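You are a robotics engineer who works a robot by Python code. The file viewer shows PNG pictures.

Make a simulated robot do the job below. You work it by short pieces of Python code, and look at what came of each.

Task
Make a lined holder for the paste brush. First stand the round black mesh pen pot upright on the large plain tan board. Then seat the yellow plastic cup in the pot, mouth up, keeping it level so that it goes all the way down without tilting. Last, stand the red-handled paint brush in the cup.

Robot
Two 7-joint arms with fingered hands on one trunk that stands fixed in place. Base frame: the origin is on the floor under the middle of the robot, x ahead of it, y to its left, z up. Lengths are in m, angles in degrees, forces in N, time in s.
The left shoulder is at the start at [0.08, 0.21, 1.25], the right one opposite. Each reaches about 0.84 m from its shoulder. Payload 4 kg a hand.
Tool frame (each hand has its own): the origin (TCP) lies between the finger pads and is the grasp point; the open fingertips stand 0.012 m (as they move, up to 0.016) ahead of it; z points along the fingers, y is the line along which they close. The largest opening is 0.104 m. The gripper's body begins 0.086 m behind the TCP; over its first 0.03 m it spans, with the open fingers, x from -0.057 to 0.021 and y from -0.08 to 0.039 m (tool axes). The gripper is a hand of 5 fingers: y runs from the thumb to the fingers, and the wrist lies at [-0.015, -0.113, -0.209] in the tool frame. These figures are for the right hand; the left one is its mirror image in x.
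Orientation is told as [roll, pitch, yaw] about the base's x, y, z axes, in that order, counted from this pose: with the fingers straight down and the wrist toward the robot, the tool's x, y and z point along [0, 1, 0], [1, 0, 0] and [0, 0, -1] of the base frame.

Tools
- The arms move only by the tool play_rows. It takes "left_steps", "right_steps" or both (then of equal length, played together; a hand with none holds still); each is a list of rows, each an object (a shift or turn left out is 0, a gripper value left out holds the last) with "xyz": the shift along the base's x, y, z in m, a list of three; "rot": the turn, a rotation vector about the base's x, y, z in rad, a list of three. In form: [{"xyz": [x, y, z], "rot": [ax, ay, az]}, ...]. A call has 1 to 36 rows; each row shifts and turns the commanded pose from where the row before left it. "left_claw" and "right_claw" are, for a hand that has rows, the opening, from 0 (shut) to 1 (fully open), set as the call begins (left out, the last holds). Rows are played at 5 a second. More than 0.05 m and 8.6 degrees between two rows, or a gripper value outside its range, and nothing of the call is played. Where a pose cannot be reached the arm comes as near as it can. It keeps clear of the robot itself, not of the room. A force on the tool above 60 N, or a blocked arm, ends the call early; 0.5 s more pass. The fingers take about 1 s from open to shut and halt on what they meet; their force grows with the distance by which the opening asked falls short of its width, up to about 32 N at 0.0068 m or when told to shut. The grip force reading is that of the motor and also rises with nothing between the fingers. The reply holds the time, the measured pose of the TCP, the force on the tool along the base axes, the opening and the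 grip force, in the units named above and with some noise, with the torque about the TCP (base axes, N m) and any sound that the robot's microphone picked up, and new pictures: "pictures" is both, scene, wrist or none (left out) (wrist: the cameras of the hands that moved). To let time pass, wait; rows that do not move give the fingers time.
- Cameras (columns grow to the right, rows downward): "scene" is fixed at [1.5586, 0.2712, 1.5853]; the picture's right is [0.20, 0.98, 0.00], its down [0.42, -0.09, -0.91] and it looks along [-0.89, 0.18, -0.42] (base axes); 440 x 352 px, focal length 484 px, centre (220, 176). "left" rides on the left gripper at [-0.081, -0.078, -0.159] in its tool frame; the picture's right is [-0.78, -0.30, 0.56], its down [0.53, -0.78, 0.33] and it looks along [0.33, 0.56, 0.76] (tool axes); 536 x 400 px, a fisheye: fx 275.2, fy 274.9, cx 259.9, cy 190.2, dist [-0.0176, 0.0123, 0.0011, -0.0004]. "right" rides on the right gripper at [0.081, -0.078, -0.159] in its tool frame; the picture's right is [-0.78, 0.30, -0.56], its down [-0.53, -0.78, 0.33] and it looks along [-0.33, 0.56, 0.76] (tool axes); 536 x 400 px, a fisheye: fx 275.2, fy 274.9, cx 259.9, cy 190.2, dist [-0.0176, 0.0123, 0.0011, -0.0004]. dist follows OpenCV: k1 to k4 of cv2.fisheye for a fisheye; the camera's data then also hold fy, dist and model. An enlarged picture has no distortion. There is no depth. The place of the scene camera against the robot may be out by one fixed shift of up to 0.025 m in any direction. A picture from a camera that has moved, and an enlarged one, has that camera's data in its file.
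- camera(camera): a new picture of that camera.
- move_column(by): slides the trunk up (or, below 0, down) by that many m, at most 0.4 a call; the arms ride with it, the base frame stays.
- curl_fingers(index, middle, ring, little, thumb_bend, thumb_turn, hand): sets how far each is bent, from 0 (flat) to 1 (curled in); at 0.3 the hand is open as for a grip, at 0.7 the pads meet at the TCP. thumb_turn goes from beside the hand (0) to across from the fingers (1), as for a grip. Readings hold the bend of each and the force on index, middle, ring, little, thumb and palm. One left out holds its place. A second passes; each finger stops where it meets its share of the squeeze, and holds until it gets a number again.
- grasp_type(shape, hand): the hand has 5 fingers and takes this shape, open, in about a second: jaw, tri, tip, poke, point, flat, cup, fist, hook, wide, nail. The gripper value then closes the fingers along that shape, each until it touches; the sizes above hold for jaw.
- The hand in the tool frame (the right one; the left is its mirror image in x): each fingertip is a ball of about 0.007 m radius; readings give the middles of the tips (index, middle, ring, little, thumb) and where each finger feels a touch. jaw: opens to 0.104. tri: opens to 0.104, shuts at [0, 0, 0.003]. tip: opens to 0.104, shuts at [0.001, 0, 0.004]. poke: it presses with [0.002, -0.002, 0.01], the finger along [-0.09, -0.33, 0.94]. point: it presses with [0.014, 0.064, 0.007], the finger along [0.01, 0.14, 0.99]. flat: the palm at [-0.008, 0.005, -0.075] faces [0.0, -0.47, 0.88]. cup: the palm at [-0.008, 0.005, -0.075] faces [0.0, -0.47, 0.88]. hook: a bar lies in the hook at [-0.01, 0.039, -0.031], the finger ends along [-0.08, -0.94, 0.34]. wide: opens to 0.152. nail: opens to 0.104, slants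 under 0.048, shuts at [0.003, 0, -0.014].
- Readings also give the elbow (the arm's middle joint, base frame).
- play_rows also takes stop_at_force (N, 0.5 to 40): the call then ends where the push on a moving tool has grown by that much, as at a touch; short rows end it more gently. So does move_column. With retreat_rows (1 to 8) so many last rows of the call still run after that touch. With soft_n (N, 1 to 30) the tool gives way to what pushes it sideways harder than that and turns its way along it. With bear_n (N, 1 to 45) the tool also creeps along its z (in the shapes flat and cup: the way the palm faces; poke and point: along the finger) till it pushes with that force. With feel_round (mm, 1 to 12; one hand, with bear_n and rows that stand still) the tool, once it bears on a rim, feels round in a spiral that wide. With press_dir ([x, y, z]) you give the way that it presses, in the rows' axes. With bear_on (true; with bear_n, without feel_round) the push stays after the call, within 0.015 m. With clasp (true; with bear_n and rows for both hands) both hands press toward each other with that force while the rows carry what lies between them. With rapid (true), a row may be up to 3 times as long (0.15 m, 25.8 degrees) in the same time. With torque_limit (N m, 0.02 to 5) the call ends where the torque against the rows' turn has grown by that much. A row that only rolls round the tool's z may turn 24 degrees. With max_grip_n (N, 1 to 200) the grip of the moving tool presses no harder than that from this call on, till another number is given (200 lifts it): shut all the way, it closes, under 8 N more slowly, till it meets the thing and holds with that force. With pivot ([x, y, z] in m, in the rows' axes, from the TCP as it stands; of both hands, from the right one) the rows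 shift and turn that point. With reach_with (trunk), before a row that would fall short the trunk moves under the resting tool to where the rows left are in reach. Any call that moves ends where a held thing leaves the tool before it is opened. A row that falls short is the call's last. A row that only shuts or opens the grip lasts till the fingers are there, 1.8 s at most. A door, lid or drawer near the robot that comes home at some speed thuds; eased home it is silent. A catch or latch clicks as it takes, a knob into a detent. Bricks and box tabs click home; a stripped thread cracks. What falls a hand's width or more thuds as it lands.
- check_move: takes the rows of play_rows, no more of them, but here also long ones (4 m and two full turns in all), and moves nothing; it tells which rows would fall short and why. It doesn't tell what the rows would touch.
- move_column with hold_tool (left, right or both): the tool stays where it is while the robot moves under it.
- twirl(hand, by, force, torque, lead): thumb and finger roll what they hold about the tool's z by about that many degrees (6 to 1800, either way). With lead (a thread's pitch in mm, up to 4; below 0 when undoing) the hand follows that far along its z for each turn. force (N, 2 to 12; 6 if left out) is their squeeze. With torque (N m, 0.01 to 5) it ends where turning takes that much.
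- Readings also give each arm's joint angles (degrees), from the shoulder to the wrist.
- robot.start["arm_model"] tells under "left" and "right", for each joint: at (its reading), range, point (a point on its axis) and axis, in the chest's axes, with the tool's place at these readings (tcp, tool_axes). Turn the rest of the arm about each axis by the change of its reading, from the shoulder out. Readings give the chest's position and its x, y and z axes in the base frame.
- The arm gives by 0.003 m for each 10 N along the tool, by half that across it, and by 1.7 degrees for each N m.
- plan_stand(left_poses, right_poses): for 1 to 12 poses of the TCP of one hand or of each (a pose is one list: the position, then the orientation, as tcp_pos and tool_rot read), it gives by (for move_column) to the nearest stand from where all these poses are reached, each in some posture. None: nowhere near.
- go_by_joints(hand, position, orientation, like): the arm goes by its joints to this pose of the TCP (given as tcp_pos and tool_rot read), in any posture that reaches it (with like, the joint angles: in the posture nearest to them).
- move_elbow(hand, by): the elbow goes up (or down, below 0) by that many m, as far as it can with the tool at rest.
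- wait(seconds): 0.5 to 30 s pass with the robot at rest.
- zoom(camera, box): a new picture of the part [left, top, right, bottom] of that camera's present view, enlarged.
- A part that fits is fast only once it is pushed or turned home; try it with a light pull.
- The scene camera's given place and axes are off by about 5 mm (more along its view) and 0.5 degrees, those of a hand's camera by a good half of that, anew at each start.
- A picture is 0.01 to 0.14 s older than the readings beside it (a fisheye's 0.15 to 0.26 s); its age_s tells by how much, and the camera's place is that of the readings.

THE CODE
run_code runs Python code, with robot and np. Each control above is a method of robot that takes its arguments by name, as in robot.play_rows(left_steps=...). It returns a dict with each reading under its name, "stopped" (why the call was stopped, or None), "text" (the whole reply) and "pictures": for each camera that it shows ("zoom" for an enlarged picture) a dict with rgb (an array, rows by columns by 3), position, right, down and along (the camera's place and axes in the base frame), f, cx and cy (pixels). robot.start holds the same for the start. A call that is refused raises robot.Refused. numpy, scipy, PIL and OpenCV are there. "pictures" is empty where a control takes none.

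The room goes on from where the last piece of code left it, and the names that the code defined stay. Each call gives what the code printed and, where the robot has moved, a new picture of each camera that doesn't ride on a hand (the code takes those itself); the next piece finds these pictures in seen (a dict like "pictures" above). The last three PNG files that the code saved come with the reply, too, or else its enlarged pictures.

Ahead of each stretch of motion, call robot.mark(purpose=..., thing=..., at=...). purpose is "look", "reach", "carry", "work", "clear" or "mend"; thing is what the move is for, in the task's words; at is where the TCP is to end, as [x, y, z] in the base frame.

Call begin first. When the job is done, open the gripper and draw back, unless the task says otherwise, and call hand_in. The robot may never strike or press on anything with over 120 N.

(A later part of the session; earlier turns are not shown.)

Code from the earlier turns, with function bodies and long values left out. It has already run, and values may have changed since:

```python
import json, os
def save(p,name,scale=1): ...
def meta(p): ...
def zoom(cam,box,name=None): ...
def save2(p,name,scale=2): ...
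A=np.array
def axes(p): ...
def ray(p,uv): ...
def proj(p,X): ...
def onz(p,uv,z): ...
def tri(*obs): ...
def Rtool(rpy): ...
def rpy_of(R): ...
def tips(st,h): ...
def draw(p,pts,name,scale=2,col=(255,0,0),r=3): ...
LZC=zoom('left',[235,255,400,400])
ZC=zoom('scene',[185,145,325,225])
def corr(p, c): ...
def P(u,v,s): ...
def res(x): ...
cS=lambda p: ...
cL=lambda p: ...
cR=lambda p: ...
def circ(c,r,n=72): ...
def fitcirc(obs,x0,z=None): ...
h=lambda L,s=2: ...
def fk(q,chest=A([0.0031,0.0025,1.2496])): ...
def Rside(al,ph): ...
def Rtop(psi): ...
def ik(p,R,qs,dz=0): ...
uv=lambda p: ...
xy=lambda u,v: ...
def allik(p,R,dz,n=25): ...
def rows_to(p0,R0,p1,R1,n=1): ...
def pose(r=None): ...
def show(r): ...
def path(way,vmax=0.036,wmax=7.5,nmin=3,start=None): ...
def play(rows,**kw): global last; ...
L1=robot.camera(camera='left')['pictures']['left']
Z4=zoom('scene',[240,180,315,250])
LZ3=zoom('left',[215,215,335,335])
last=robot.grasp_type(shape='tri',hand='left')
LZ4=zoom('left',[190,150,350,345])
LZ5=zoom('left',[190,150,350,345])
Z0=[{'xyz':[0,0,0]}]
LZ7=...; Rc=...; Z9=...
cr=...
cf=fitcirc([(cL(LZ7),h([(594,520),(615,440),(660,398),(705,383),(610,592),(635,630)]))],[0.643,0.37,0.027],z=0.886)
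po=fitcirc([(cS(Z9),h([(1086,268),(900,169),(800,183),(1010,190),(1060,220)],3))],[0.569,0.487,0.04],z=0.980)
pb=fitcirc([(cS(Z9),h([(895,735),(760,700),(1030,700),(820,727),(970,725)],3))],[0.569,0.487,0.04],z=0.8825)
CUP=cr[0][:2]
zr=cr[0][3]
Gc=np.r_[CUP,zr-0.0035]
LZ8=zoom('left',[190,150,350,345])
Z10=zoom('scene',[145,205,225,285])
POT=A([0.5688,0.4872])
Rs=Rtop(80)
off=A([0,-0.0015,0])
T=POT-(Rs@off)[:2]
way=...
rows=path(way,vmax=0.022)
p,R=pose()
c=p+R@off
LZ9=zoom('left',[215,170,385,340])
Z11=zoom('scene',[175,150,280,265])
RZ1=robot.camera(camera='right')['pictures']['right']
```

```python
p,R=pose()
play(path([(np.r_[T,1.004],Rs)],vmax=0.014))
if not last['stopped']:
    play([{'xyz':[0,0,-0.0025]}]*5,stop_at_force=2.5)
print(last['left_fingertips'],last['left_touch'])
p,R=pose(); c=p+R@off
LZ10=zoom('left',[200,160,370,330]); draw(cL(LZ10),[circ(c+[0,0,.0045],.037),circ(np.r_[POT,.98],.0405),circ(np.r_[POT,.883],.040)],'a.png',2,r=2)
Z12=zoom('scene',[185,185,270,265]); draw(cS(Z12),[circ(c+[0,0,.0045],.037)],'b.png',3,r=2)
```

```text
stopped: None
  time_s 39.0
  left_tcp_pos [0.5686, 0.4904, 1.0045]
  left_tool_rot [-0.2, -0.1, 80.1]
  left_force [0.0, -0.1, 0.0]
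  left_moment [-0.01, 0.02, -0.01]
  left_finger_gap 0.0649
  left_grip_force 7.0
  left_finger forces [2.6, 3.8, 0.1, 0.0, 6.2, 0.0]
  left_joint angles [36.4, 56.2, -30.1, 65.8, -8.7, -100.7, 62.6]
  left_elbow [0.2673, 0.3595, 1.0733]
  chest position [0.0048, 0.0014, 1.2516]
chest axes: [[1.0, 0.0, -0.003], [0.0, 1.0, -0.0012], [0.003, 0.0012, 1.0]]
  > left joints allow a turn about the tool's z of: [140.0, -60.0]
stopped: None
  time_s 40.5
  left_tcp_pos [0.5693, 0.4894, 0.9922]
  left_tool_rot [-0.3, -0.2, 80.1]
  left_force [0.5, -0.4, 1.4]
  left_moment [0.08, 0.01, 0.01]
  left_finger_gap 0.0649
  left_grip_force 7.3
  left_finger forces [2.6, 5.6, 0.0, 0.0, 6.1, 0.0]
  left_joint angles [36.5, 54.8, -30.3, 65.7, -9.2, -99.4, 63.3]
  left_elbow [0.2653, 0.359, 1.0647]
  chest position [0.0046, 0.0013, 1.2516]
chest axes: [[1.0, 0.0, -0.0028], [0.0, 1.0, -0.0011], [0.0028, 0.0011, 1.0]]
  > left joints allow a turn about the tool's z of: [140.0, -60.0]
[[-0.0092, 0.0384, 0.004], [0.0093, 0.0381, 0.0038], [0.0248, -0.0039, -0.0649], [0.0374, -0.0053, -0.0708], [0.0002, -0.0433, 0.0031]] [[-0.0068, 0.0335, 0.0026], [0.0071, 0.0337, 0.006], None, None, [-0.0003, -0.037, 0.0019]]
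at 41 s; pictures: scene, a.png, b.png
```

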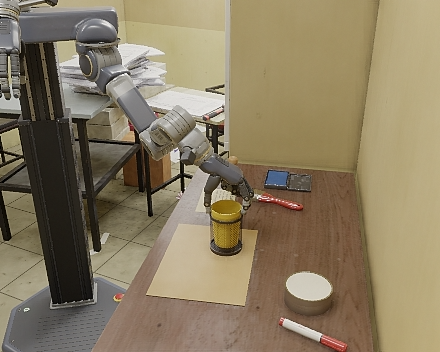

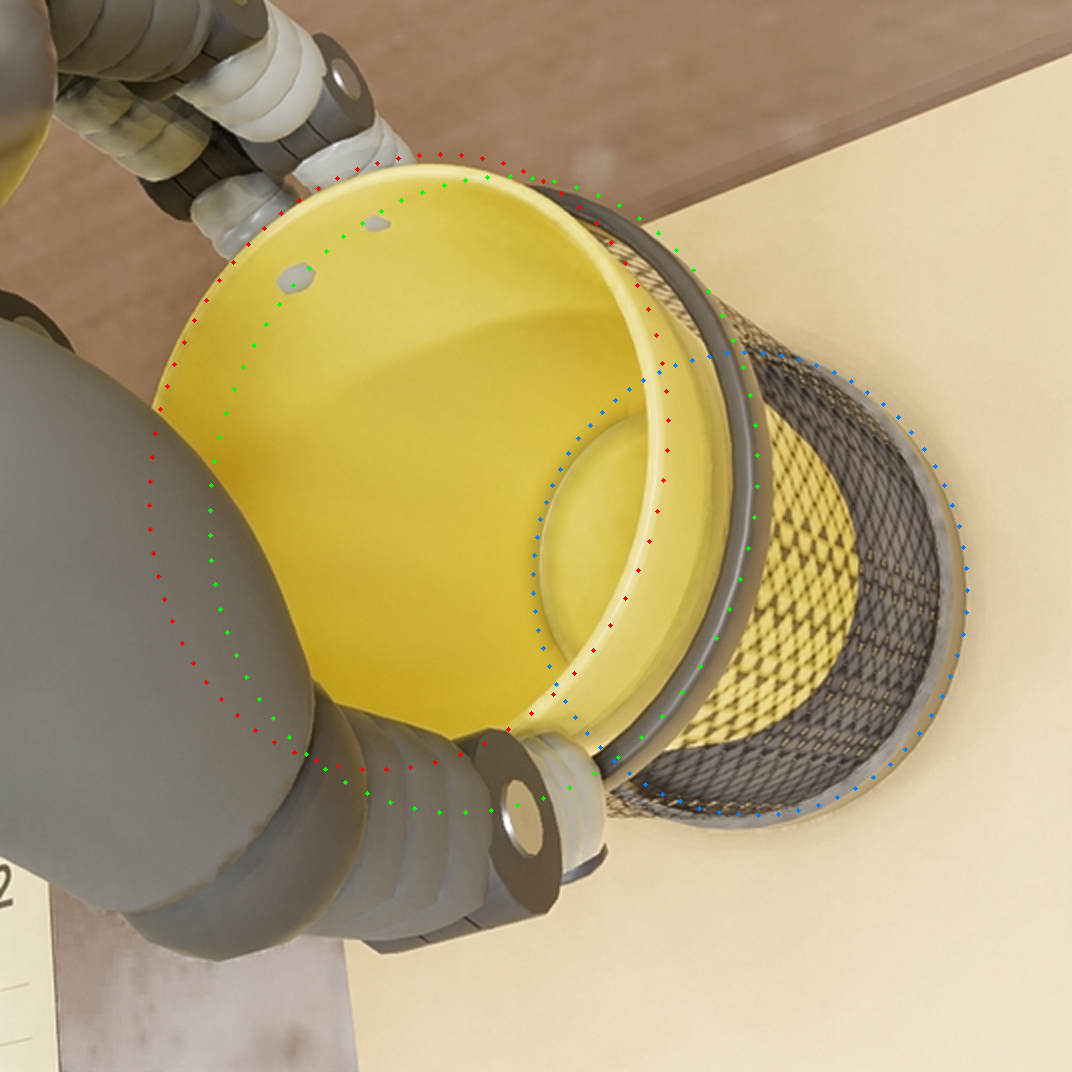

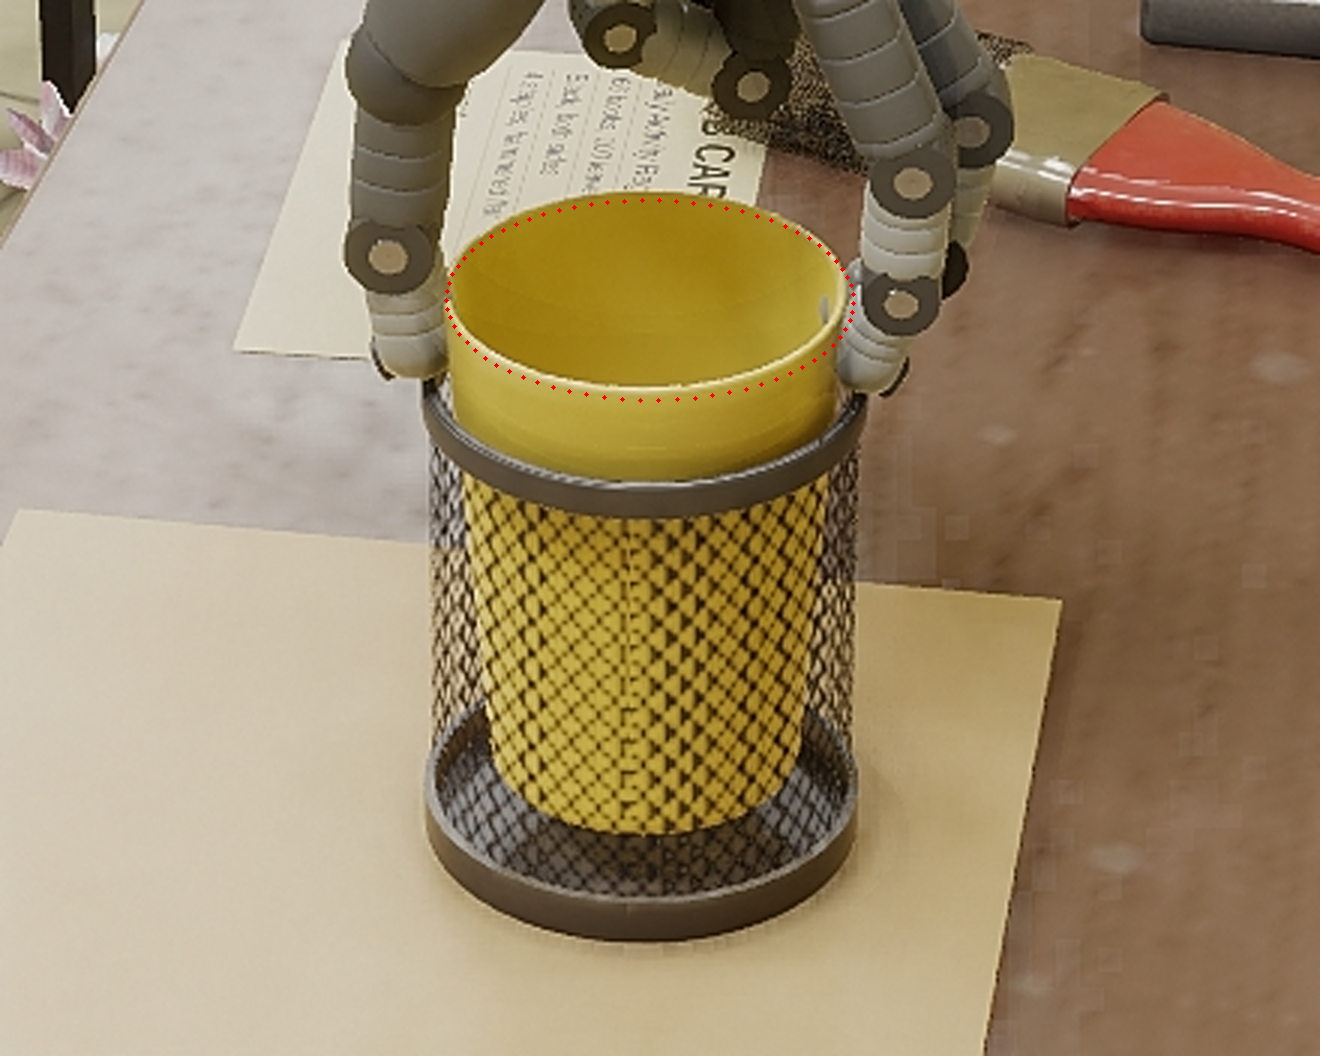

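```python
robot.mark(purpose='clear',thing='yellow plastic cup',at=np.r_[T,1.03].tolist())
play([{'xyz':[0,0,0.001]},{'xyz':[0,0,0]},{'xyz':[0,0,0]}],left_claw=0.8)
LZ11=zoom('left',[200,160,370,330]); draw(cL(LZ11),[circ(np.r_[POT,.985],.037),circ(np.r_[POT,.98],.0405),circ(np.r_[POT,.883],.040)],'a.png',2,r=2)
Z13=zoom('scene',[185,185,270,265]); draw(cS(Z13),[circ(np.r_[POT,.985],.037),circ(np.r_[POT,.886],.0287)],'b.png',3,r=2)
```

```text
stopped: None
  time_s 41.6
  left_tcp_pos [0.5691, 0.4895, 0.9921]
  left_tool_rot [-0.3, -0.1, 80.1]
  left_force [0.4, -0.8, -0.1]
  left_moment [0.02, 0.02, 0.01]
  left_finger_gap 0.083
  left_grip_force 0.0
  left_finger forces [0.0, 0.1, 0.1, 0.0, 0.0, 0.1]
  left_joint angles [36.5, 54.8, -30.3, 65.7, -9.1, -99.4, 63.2]
  left_elbow [0.2653, 0.359, 1.0647]
  chest position [0.0047, 0.0013, 1.2516]
chest axes: [[1.0, 0.0, -0.0029], [0.0, 1.0, -0.0011], [0.0029, 0.0011, 1.0]]
  > left joints allow a turn about the tool's z of: [140.0, -60.0]
at 42 s; pictures: scene, a.png, b.png
```

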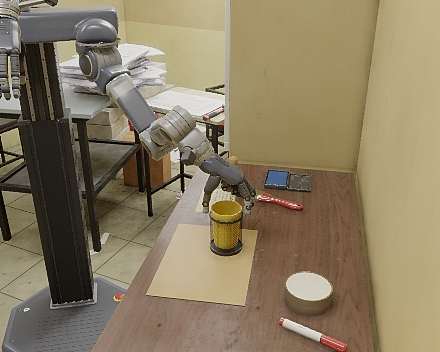

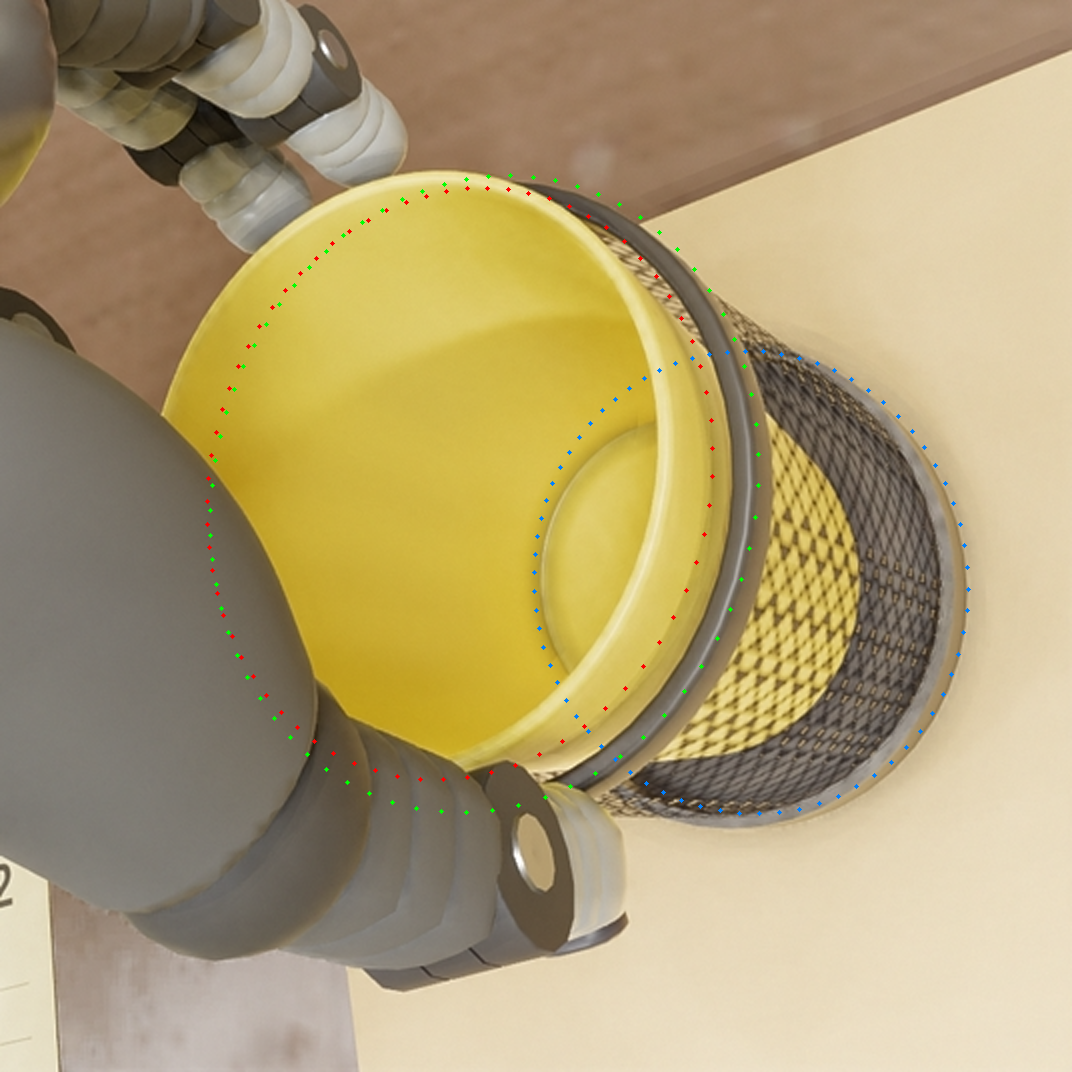

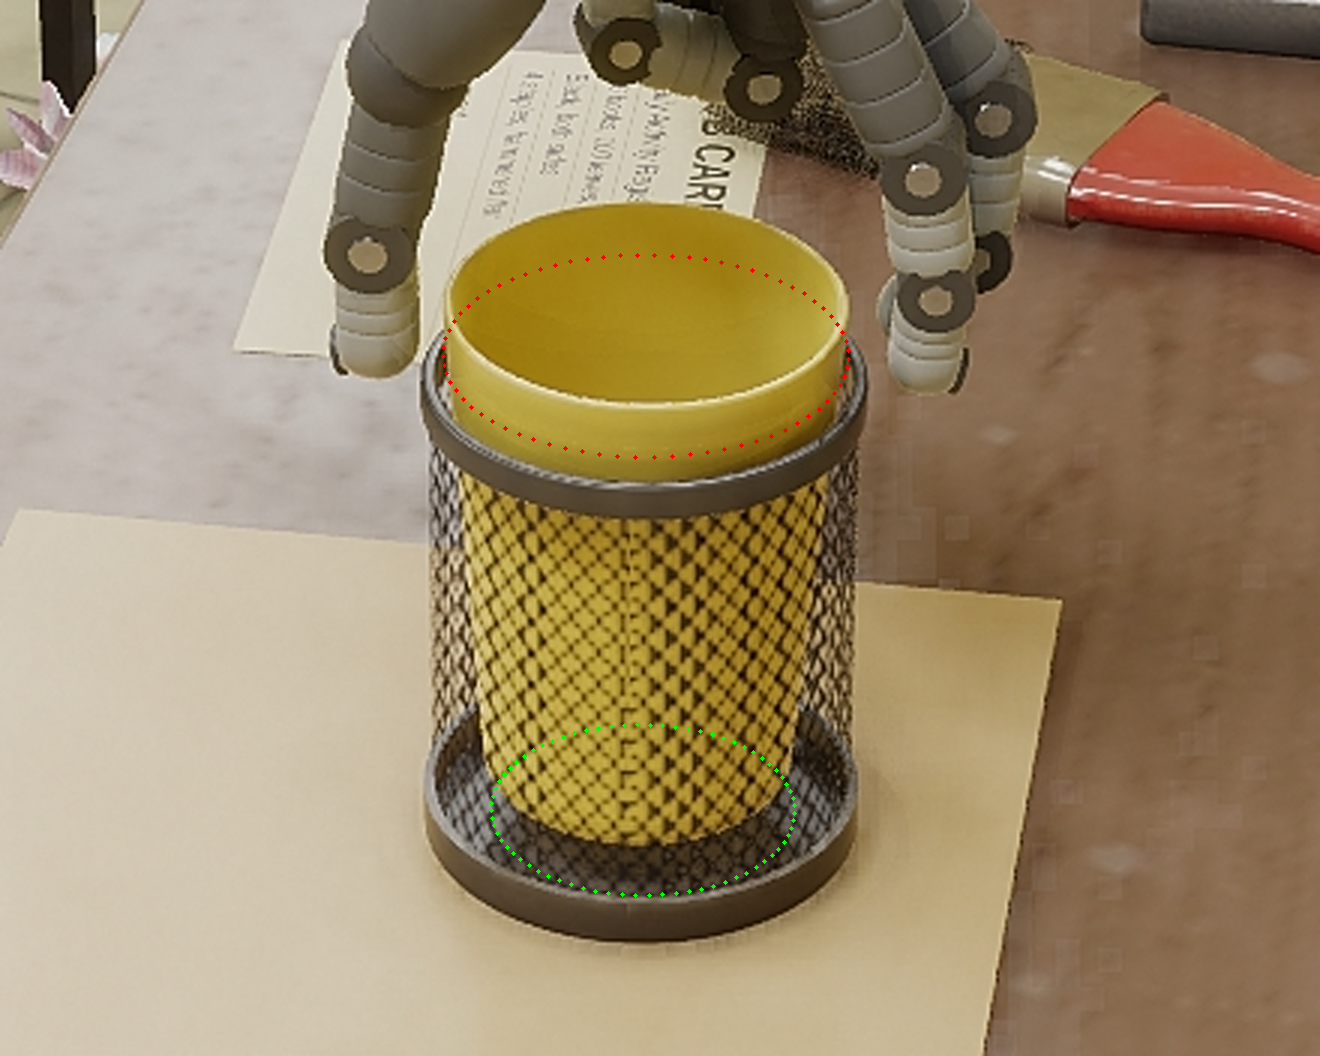

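```python
Z14=zoom('scene',[202,222,250,260]); save(Z14,'a.png',3)
RZ2=zoom('right',[0,65,60,145]); draw(cR(RZ2),[circ(np.r_[POT,.995],.037),circ(np.r_[POT,.896],.0287),circ(np.r_[POT,.883],.040)],'b.png',2,r=2)
# pot floor height from the earlier empty picture
fl=fitcirc([(cS(Z4),h([(620,692),(520,705),(720,707),(440,745),(800,752)],3)),(cL(LZ3),h([(646,690),(630,600),(600,535),(575,497)]))],[0.534,0.624,0.037,0.885]); print('floor',fl)
for z in (.882,.884,.886,.888,.89,.892):
    print(z,np.linalg.norm(onz(cS(Z4),P(620,692,3),z)[:2]-[0.5342,0.6245]),np.linalg.norm(onz(cL(LZ3),P(630,600,2),z)[:2]-[0.5342,0.6245]))
cr2=fitcirc([(cS(Z13),h([(444,307),(850,303),(650,202),(520,221),(780,224),(650,408)],3)),(cL(LZ11),h([(445,169),(330,200),(220,295),(170,395),(560,205),(640,300),(673,440),(645,580)]))],[0.569,0.487,0.037,0.995]);print('cup rim',cr2)
cb2=fitcirc([(cS(Z13),h([(640,846),(560,832),(720,833),(510,800),(775,800)],3)),(cL(LZ11),h([(861,590),(845,510),(810,455),(835,675),(770,740),(700,758)]))],[0.569,0.487,0.029,0.896]);print('cup base',cb2)
```

```text
floor (array([0.5358, 0.6244, 0.0365, 0.8856]), array([ 0.3, -0.4,  0.8, -0.9,  0.6,  0.6, -0.5, -0.6,  0.4]))
0.882 0.041703629192144355 0.03929626739707344
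0.884 0.038407325707941954 0.03842553138655095
0.886 0.03511106673142939 0.037562560000006524
0.888 0.0318148660966024 0.03670790086055233
0.89 0.0285187440328899 0.03586214826026134
0.892 0.02522273134347584 0.03502594738922211
cup rim (array([0.5674, 0.4871, 0.0373, 0.9945]), array([-1. ,  0.5,  0.4,  0.4,  1.1,  0.3, -0.2, -1.6,  0.5,  0.6,  0.5,
        0.2,  0.9, -0.8]))
cup base (array([0.5646, 0.4874, 0.0297, 0.8948]), array([ 0.3, -0. ,  0.2, -0.8, -0. ,  0.8, -0.4, -0.1, -0.6,  0.1,  0.1]))
at 42 s; pictures: a.png, b.png
```

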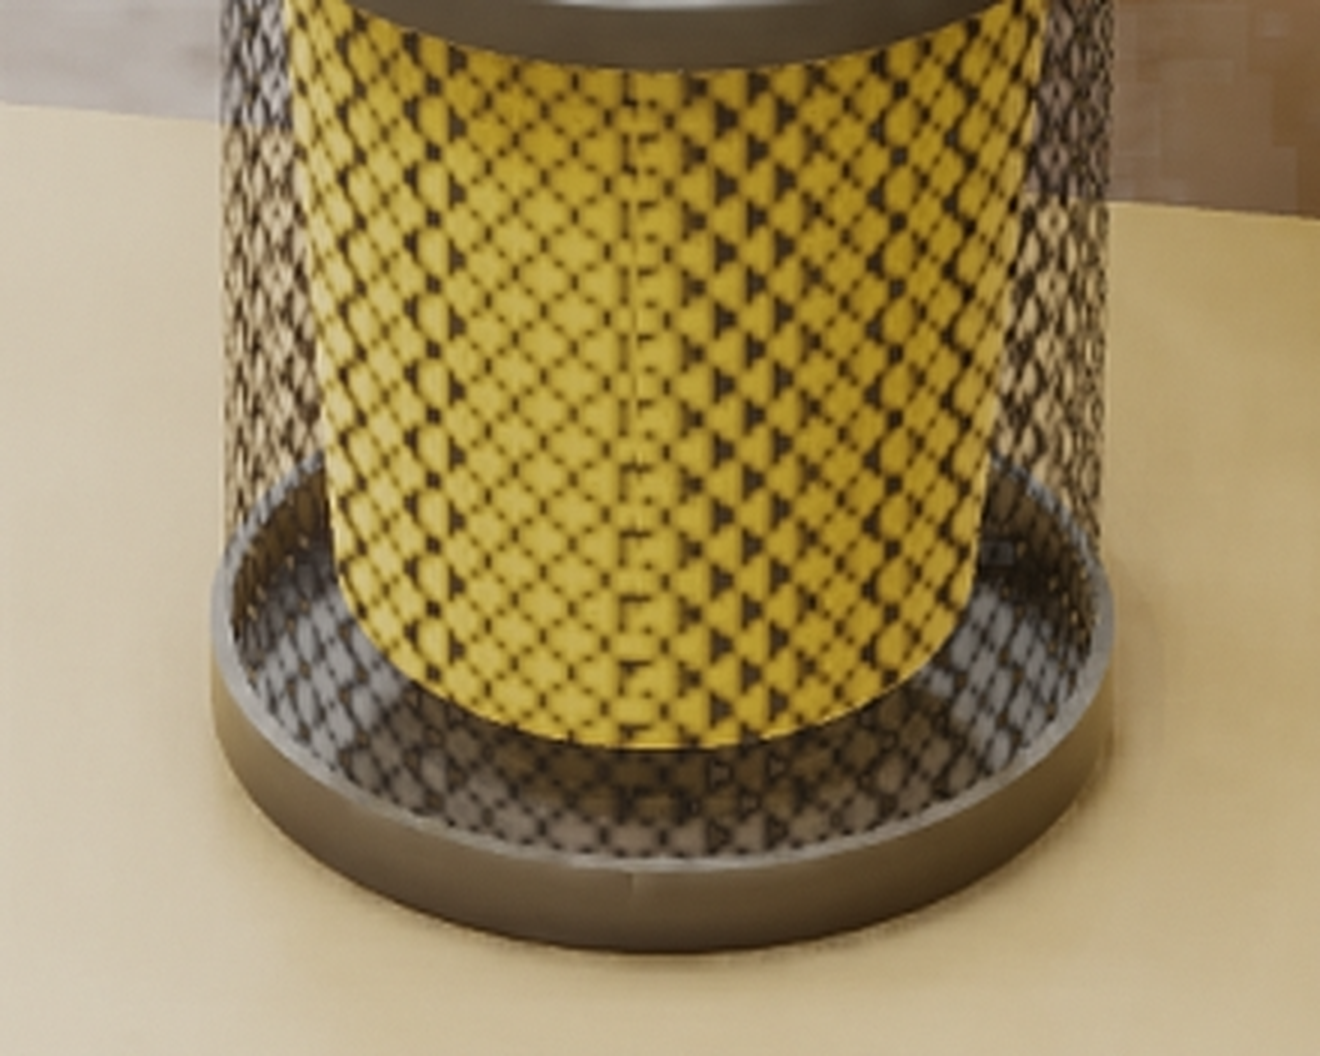

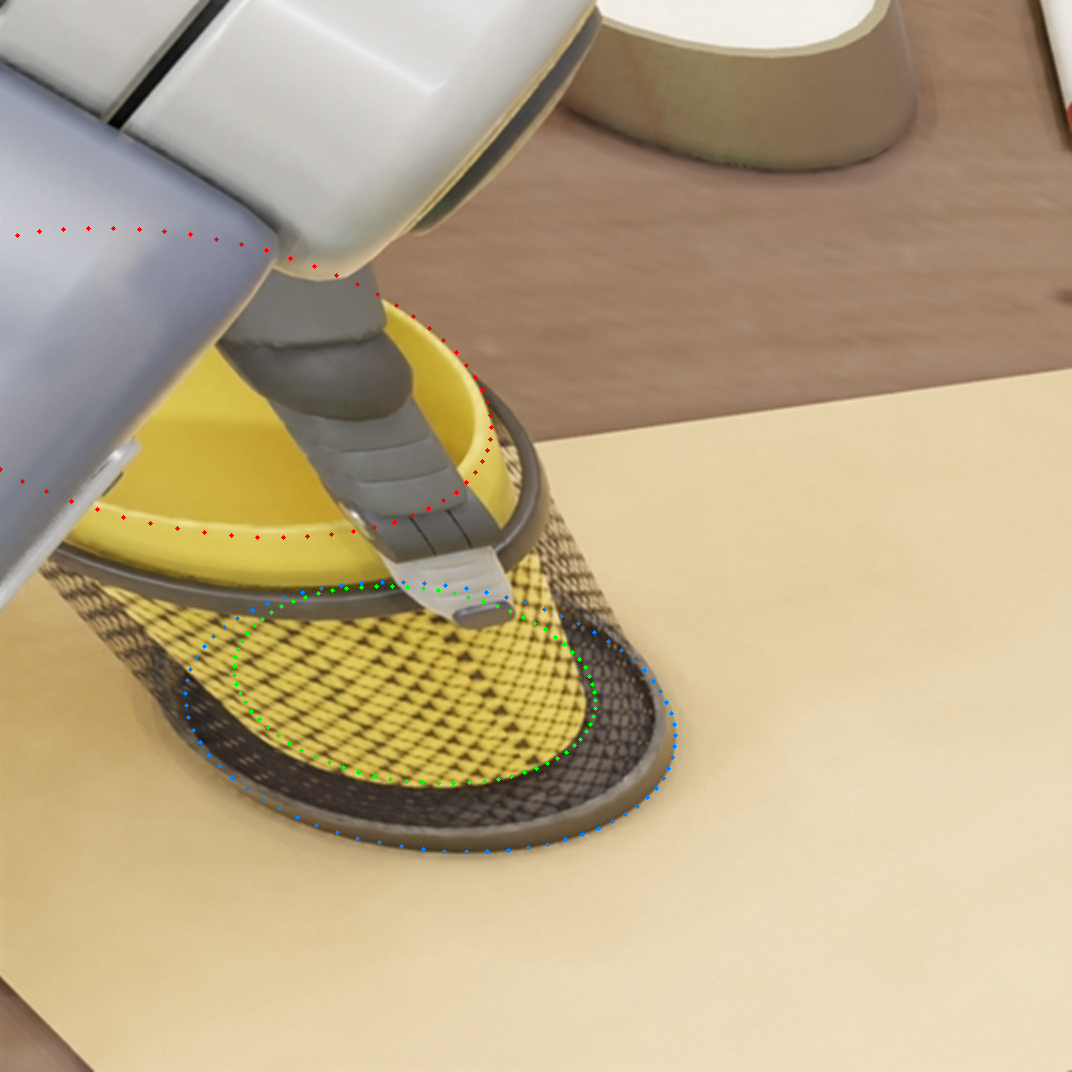

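```python
C2=A([0.5678,0.4871])
robot.mark(purpose='work',thing='yellow plastic cup',at=np.r_[C2,0.997].tolist())
play(path([(np.r_[C2,1.011],Rs)],vmax=0.012))
play([{'xyz':[0,0,0]},{'xyz':[0,0,-0.001]}],left_claw=0.55); print(last['left_fingertips'],tips(last,'left'))
Z15=zoom('scene',[185,180,270,260]); draw(cS(Z15),[circ(np.r_[C2,.9945],.037),tips(last,'left')],'a.png',3,r=2)
t=tips(last,'left'); print([np.linalg.norm(t[i,:2]-C2) for i in (0,1,4)])
```

```text
stopped: None
  time_s 42.7
  left_tcp_pos [0.5673, 0.4865, 1.0102]
  left_tool_rot [0.2, -0.1, 80.1]
  left_force [-0.1, 0.2, 0.8]
  left_moment [-0.03, -0.03, 0.01]
  left_finger_gap 0.0825
  left_grip_force 0.1
  left_finger forces [0.0, 0.1, 0.1, 0.0, 0.0, 0.0]
  left_joint angles [35.9, 56.8, -29.8, 66.1, -9.0, -102.1, 62.2]
  left_elbow [0.271, 0.3584, 1.0741]
  chest position [0.0048, 0.0013, 1.2516]
chest axes: [[1.0, 0.0, -0.003], [0.0, 1.0, -0.0011], [0.003, 0.0011, 1.0]]
  > left joints allow a turn about the tool's z of: [140.0, -60.0]
stopped: None
  time_s 44.0
  left_tcp_pos [0.5693, 0.4869, 1.0102]
  left_tool_rot [0.3, -0.1, 80.1]
  left_force [0.8, 0.0, -0.5]
  left_moment [0.0, 0.01, 0.01]
  left_finger_gap 0.0565
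  left_grip_force 0.0
  left_finger forces [0.0, 0.0, 0.0, 0.0, 0.0, 0.0]
  left_joint angles [35.9, 56.8, -29.8, 66.0, -9.0, -102.0, 62.1]
  left_elbow [0.2707, 0.3624, 1.0729]
  chest position [0.0048, 0.0013, 1.2516]
chest axes: [[1.0, 0.0, -0.003], [0.0, 1.0, -0.0011], [0.003, 0.0011, 1.0]]
  > left joints allow a turn about the tool's z of: [140.0, -60.0]
[[-0.0093, 0.0368, 0.0041], [0.0081, 0.0353, 0.0045], [0.0249, -0.0076, -0.0549], [0.0362, -0.0075, -0.062], [0.0001, -0.0357, 0.0033]] [[0.5848 0.5216 1.0061]
 [0.5674 0.5231 1.0058]
 [0.5437 0.4836 1.0652]
 [0.5327 0.4856 1.0724]
 [0.563  0.4518 1.0068]]
[np.float64(0.03841467824172786), np.float64(0.03598122202352791), np.float64(0.03566060215444052)]
at 44 s; pictures: scene, a.png
```

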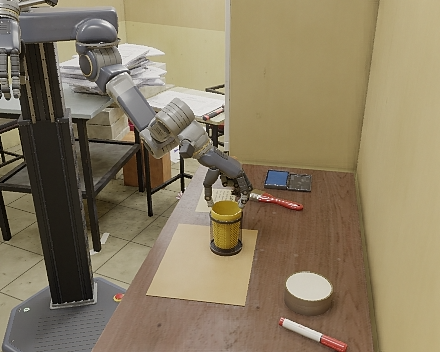

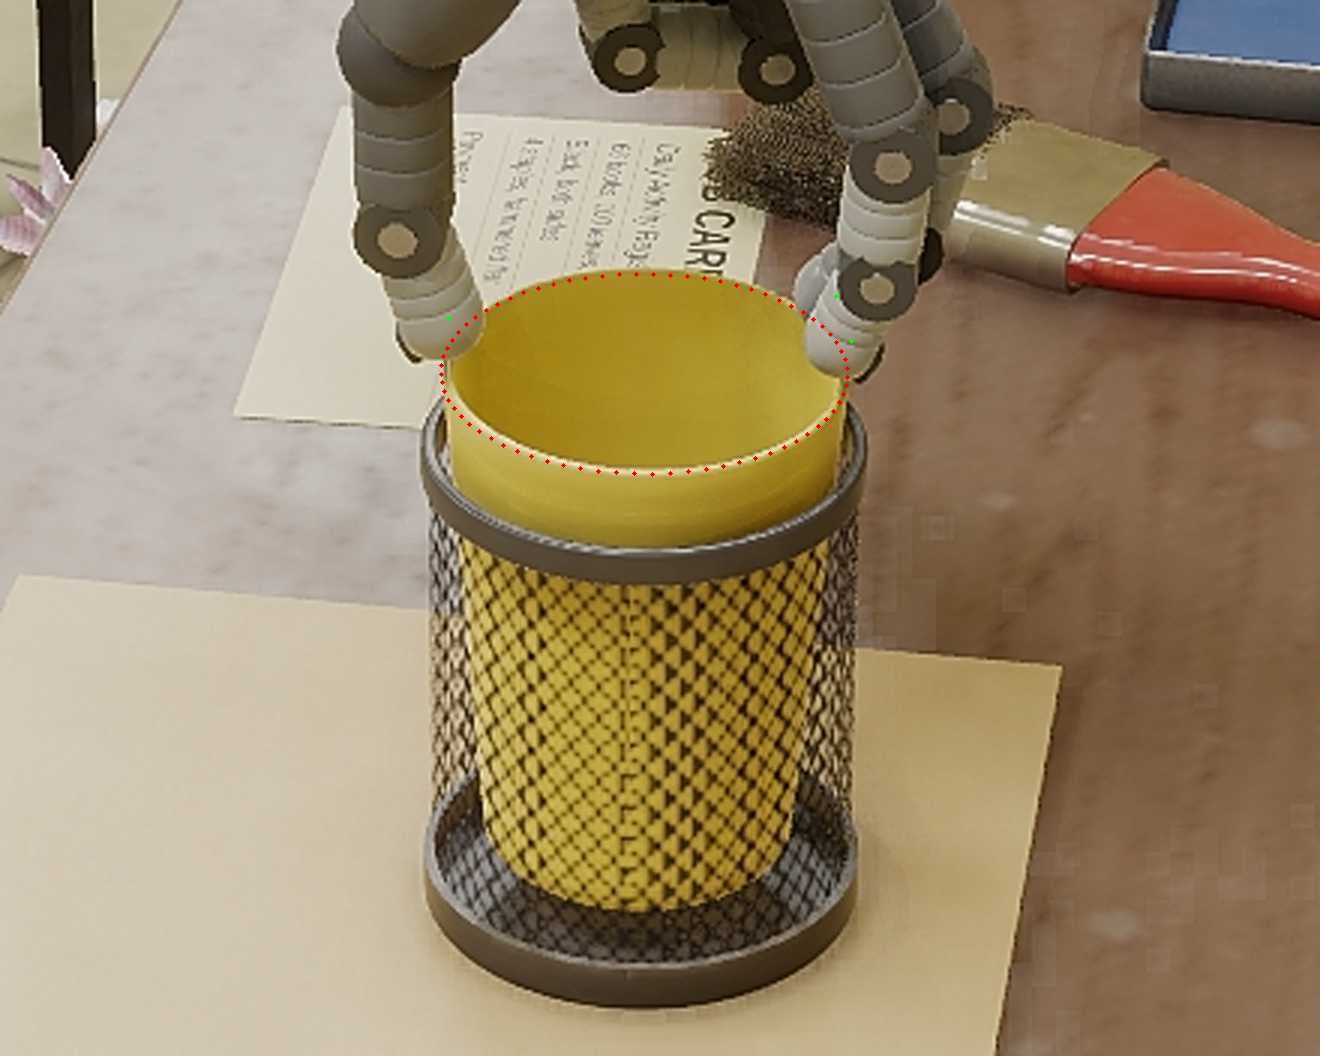

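```python
play([{'xyz':[0,0,-0.002]}]*9,stop_at_force=7); print(last['left_fingertips'],last['left_touch'])
Z16=zoom('scene',[185,180,270,260]); draw(cS(Z16),[circ(np.r_[C2,.9945],.037),tips(last,'left')],'a.png',3,r=2)
```

```text
stopped: stopped in row 7 (left hand): the force on the tool changed by as much as was asked; the commanded pose now lies on the row's line, as far along as the tool got
  time_s 45.9
  left_tcp_pos [0.5695, 0.4861, 1.007]
  left_tool_rot [0.2, -0.5, 80.1]
  left_force [0.5, -0.5, 1.6]
  left_moment [-0.01, 0.0, 0.02]
  left_finger_gap 0.057
  left_grip_force 0.0
  left_finger forces [0.0, 1.1, 0.1, 0.0, 0.7, 0.0]
  left_joint angles [35.9, 56.2, -29.9, 66.0, -9.4, -101.4, 62.4]
  left_elbow [0.2699, 0.3573, 1.0712]
  chest position [0.0045, 0.0011, 1.2515]
stopped in row 7 (left hand): the force on the tool changed by as much as was asked; the commanded pose now lies on the row's line, as far along as the tool got
  > left joints allow a turn about the tool's z of: [140.0, -60.0]
  > stopped in row 7 (left hand): the force on the tool changed by as much as was asked; the commanded pose now lies on the row's line, as far along as the tool got
[[-0.0093, 0.0368, 0.0041], [0.0081, 0.0353, 0.0045], [0.0249, -0.0076, -0.0549], [0.0362, -0.0075, -0.062], [-0.0002, -0.0372, 0.0025]] [None, [0.0133, 0.0361, 0.012], None, None, [0.0009, -0.0357, 0.0096]]
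at 46 s; pictures: scene, a.png
```

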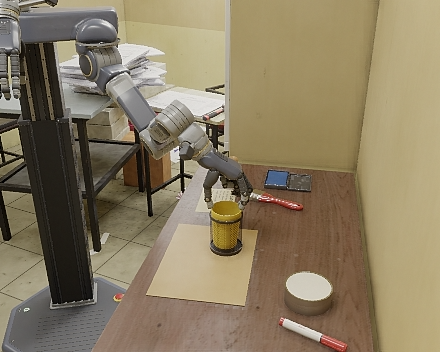

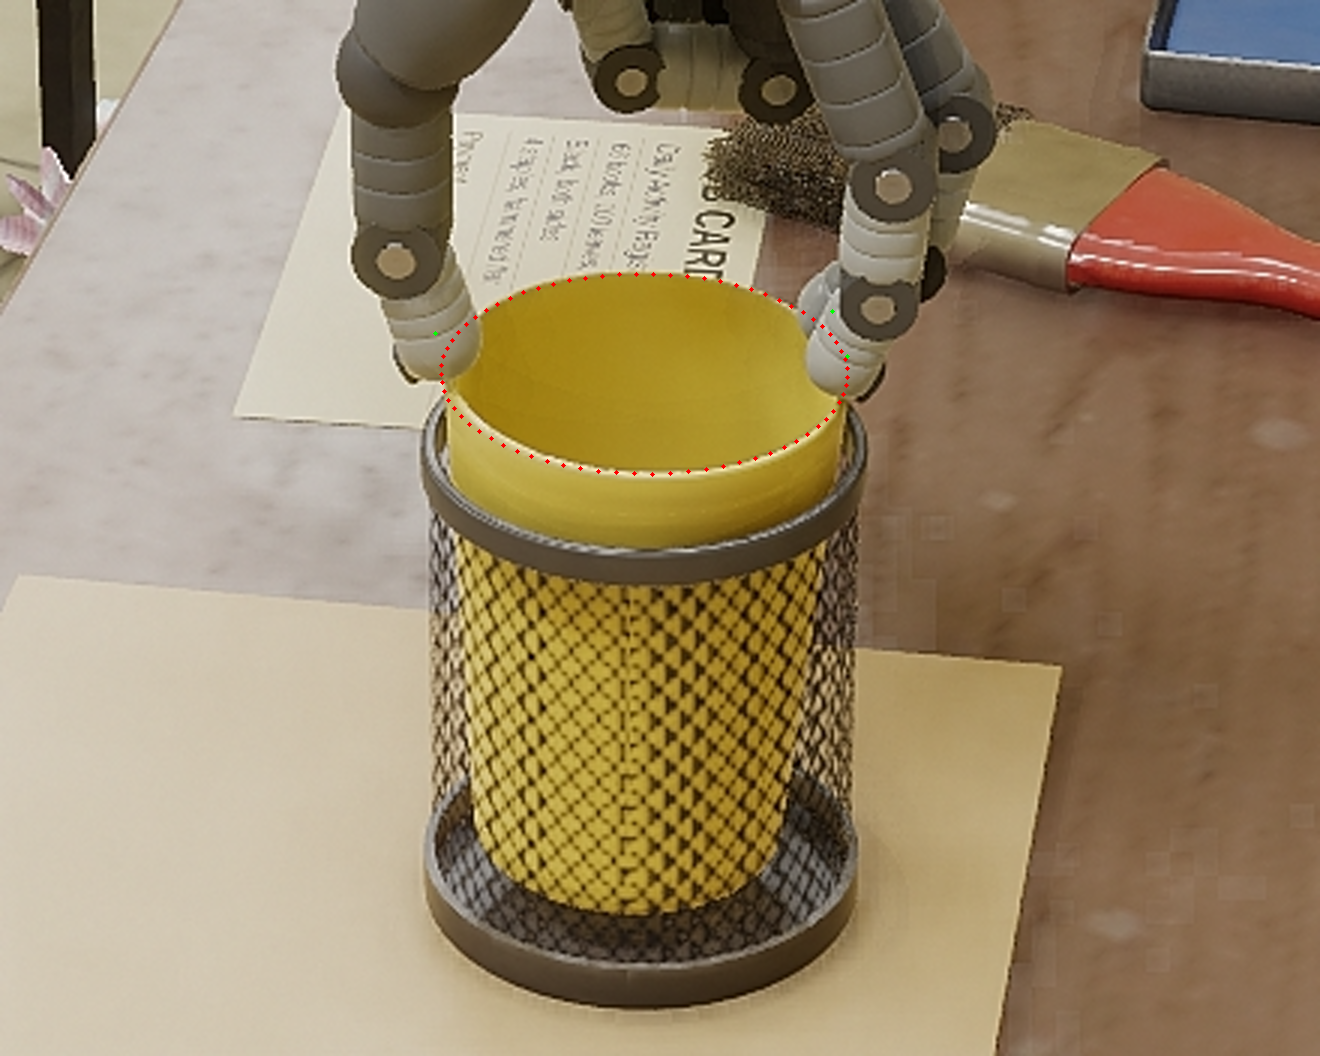

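```python
a=A([np.sin(np.radians(80)),-np.cos(np.radians(80)),0])*np.radians(2.0)
play([{'xyz':[0,0.0005,0],'rot':(a/2).tolist()}]*2+Z0*7,bear_n=15); print(last['left_fingertips'],last['left_touch'],last.get('left_mean force'))
Z17=zoom('scene',[185,180,270,260]); draw(cS(Z17),[circ(np.r_[C2,.9945],.037),tips(last,'left')],'a.png',3,r=2)
```

```text
stopped: None
  time_s 48.2
  left_tcp_pos [0.5678, 0.4881, 1.005]
  left_tool_rot [-0.2, -2.3, 80.1]
  left_force [-0.8, 0.6, 13.7]
  left_moment [-0.01, 0.09, -0.06]
  left_finger_gap 0.0533
  left_grip_force 1.1
  left_finger forces [1.0, 7.2, 0.0, 0.0, 7.2, 0.0]
  left_joint angles [35.9, 55.2, -30.6, 66.6, -10.9, -100.1, 63.2]
  left_elbow [0.2663, 0.3575, 1.0658]
  chest position [0.0018, 0.0002, 1.2521]
chest axes: [[1.0, 0.0001, -0.0013], [-0.0001, 1.0, 0.0003], [0.0013, -0.0003, 1.0]]
  > left joints allow a turn about the tool's z of: [150.0, -60.0]
[[-0.0096, 0.0332, 0.004], [0.0096, 0.0327, 0.003], [0.0249, -0.0073, -0.0612], [0.0364, -0.0066, -0.0662], [-0.0001, -0.0348, 0.003]] [[-0.0075, 0.0337, 0.0111], [0.0118, 0.0312, 0.0103], None, None, [0.0, -0.0347, 0.0086]] [-0.17, -0.89, 14.41]
at 48 s; pictures: scene, a.png
```

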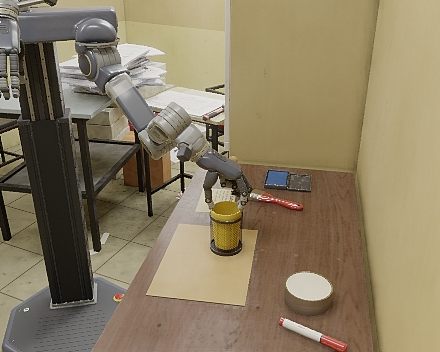

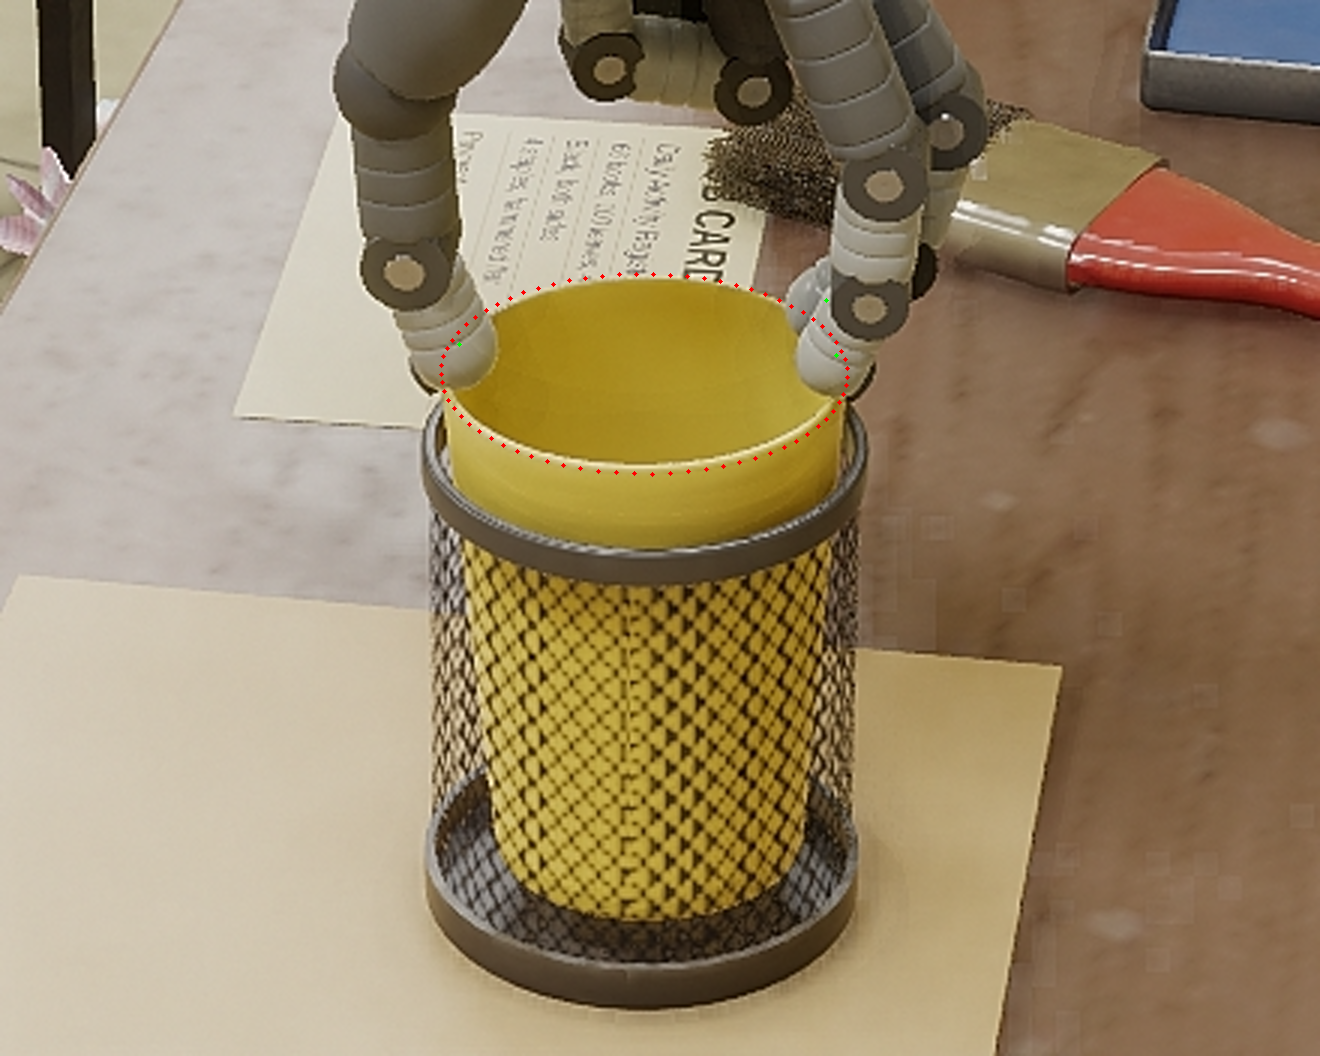

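```python
hole,e=tri((cS(Z4),P(979,381,3)),(cL(LZ4),P(307,275,2)),(cL(LZ5),P(214,249,2)),(cL(L1),P(578,769,2))); print('hole',hole,e)
fa=tri((cS(ZC),P(587,628,3)),(cL(LZC),P(443,362,2)))[0]; fb=tri((cS(ZC),P(665,565,3)),(cL(LZC),P(410,484,2)))[0]; fm=(fa+fb)/2
d=(hole-fm)[:2]; d/=np.linalg.norm(d); hb=np.degrees(np.arctan2(d[1],d[0])); tip=A([0.2758,0.5769]); s_f=(fm[:2]-tip)@d; print(hb,s_f,(hole[:2]-tip)@d)
GB=fm[:2]+d*(0.165-s_f); print(GB)
Rb=Rtop(hb+90)
p,R=pose()
way=[(p+[0,0,0.03],Rtop(82)),(np.r_[p[:2]*0.5+GB*0.5,1.03],Rtop(108)),(np.r_[GB,0.945],Rb)]
rows=path(way,vmax=0.032)
print(len(rows),robot.check_move(left_steps=rows+[{'xyz':[0,0,-0.054]}])['text'])
```

```text
hole [0.4184 0.7319 0.8942] [0.0007, 0.0001, 0.0011, 0.0009]
46.88655879347746 0.05784641403962783 0.2106150253923508
[0.3872 0.6986]
13 every row is in reach
left fingertips at the last pose, as now bent (base frame): [[0.369, 0.727, 0.878], [0.357, 0.714, 0.879], [0.375, 0.675, 0.943], [0.368, 0.667, 0.948], [0.413, 0.674, 0.879]]
at 48 s; pictures: scene
```

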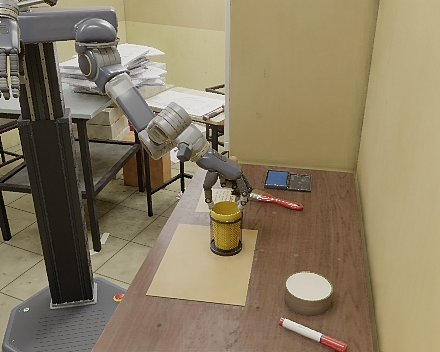

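```python
import re
def cmd_off():
    t=robot.check_move(left_steps=Z0)['text']
    f=A(json.loads(re.search(r'(\[\[.*\]\])',t).group(1)))
    return (f-tips(last,'left')).mean(0)
o=cmd_off(); print(o)
p,R=pose()
way=[(p+[0,0,0.028],Rtop(82)),(np.r_[p[:2]*0.5+GB*0.5,1.03],Rtop(108)),(np.r_[GB,0.935],Rb)]
rows=path(way,vmax=0.032,start=(p+o,R))
robot.mark(purpose='reach',thing='red-handled paint brush',at=np.r_[GB,0.892].tolist())
play(rows)
d3=np.r_[d,0]; n3=A([-d[1],d[0],0]); line=A([np.r_[GB,.8945]+d3*s for s in np.arange(-0.165,0.061,0.015)])
LZ12=zoom('left',[170,170,370,370]); draw(cL(LZ12),[line,tips(last,'left'),A([np.r_[GB,.8945]])],'a.png',2,r=2)
Z18=zoom('scene',[220,150,320,230]); draw(cS(Z18),[line,tips(last,'left'),A([np.r_[GB,.8945]])],'b.png',3,r=2)
Z19=zoom('scene',[185,180,270,260]); draw(cS(Z19),[circ(np.r_[C2,.9945],.037),circ(np.r_[C2,.8955],.0287)],'c.png',3,r=2)
```

```text
[ 0.0001 -0.0009 -0.009 ]
stopped: None
  time_s 51.4
  left_tcp_pos [0.3871, 0.7005, 0.9331]
  left_tool_rot [0.4, 0.2, 137.1]
  left_force [-0.1, -0.4, 0.4]
  left_moment [0.0, 0.0, -0.04]
  left_finger_gap 0.0563
  left_grip_force 0.1
  left_finger forces [0.0, 0.0, 0.0, 0.0, 0.0, 0.1]
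  left_joint angles [52.2, 62.6, -18.2, 34.5, -20.8, -97.8, 90.6]
  left_elbow [0.2319, 0.4219, 1.095]
  chest position [0.0024, 0.0016, 1.2531]
chest axes: [[1.0, 0.0, -0.0027], [0.0, 1.0, -0.0016], [0.0027, 0.0016, 1.0]]
  > left joints allow a turn about the tool's z of: [160.0, -10.0]
at 51 s; pictures: scene, a.png, b.png, c.png
```

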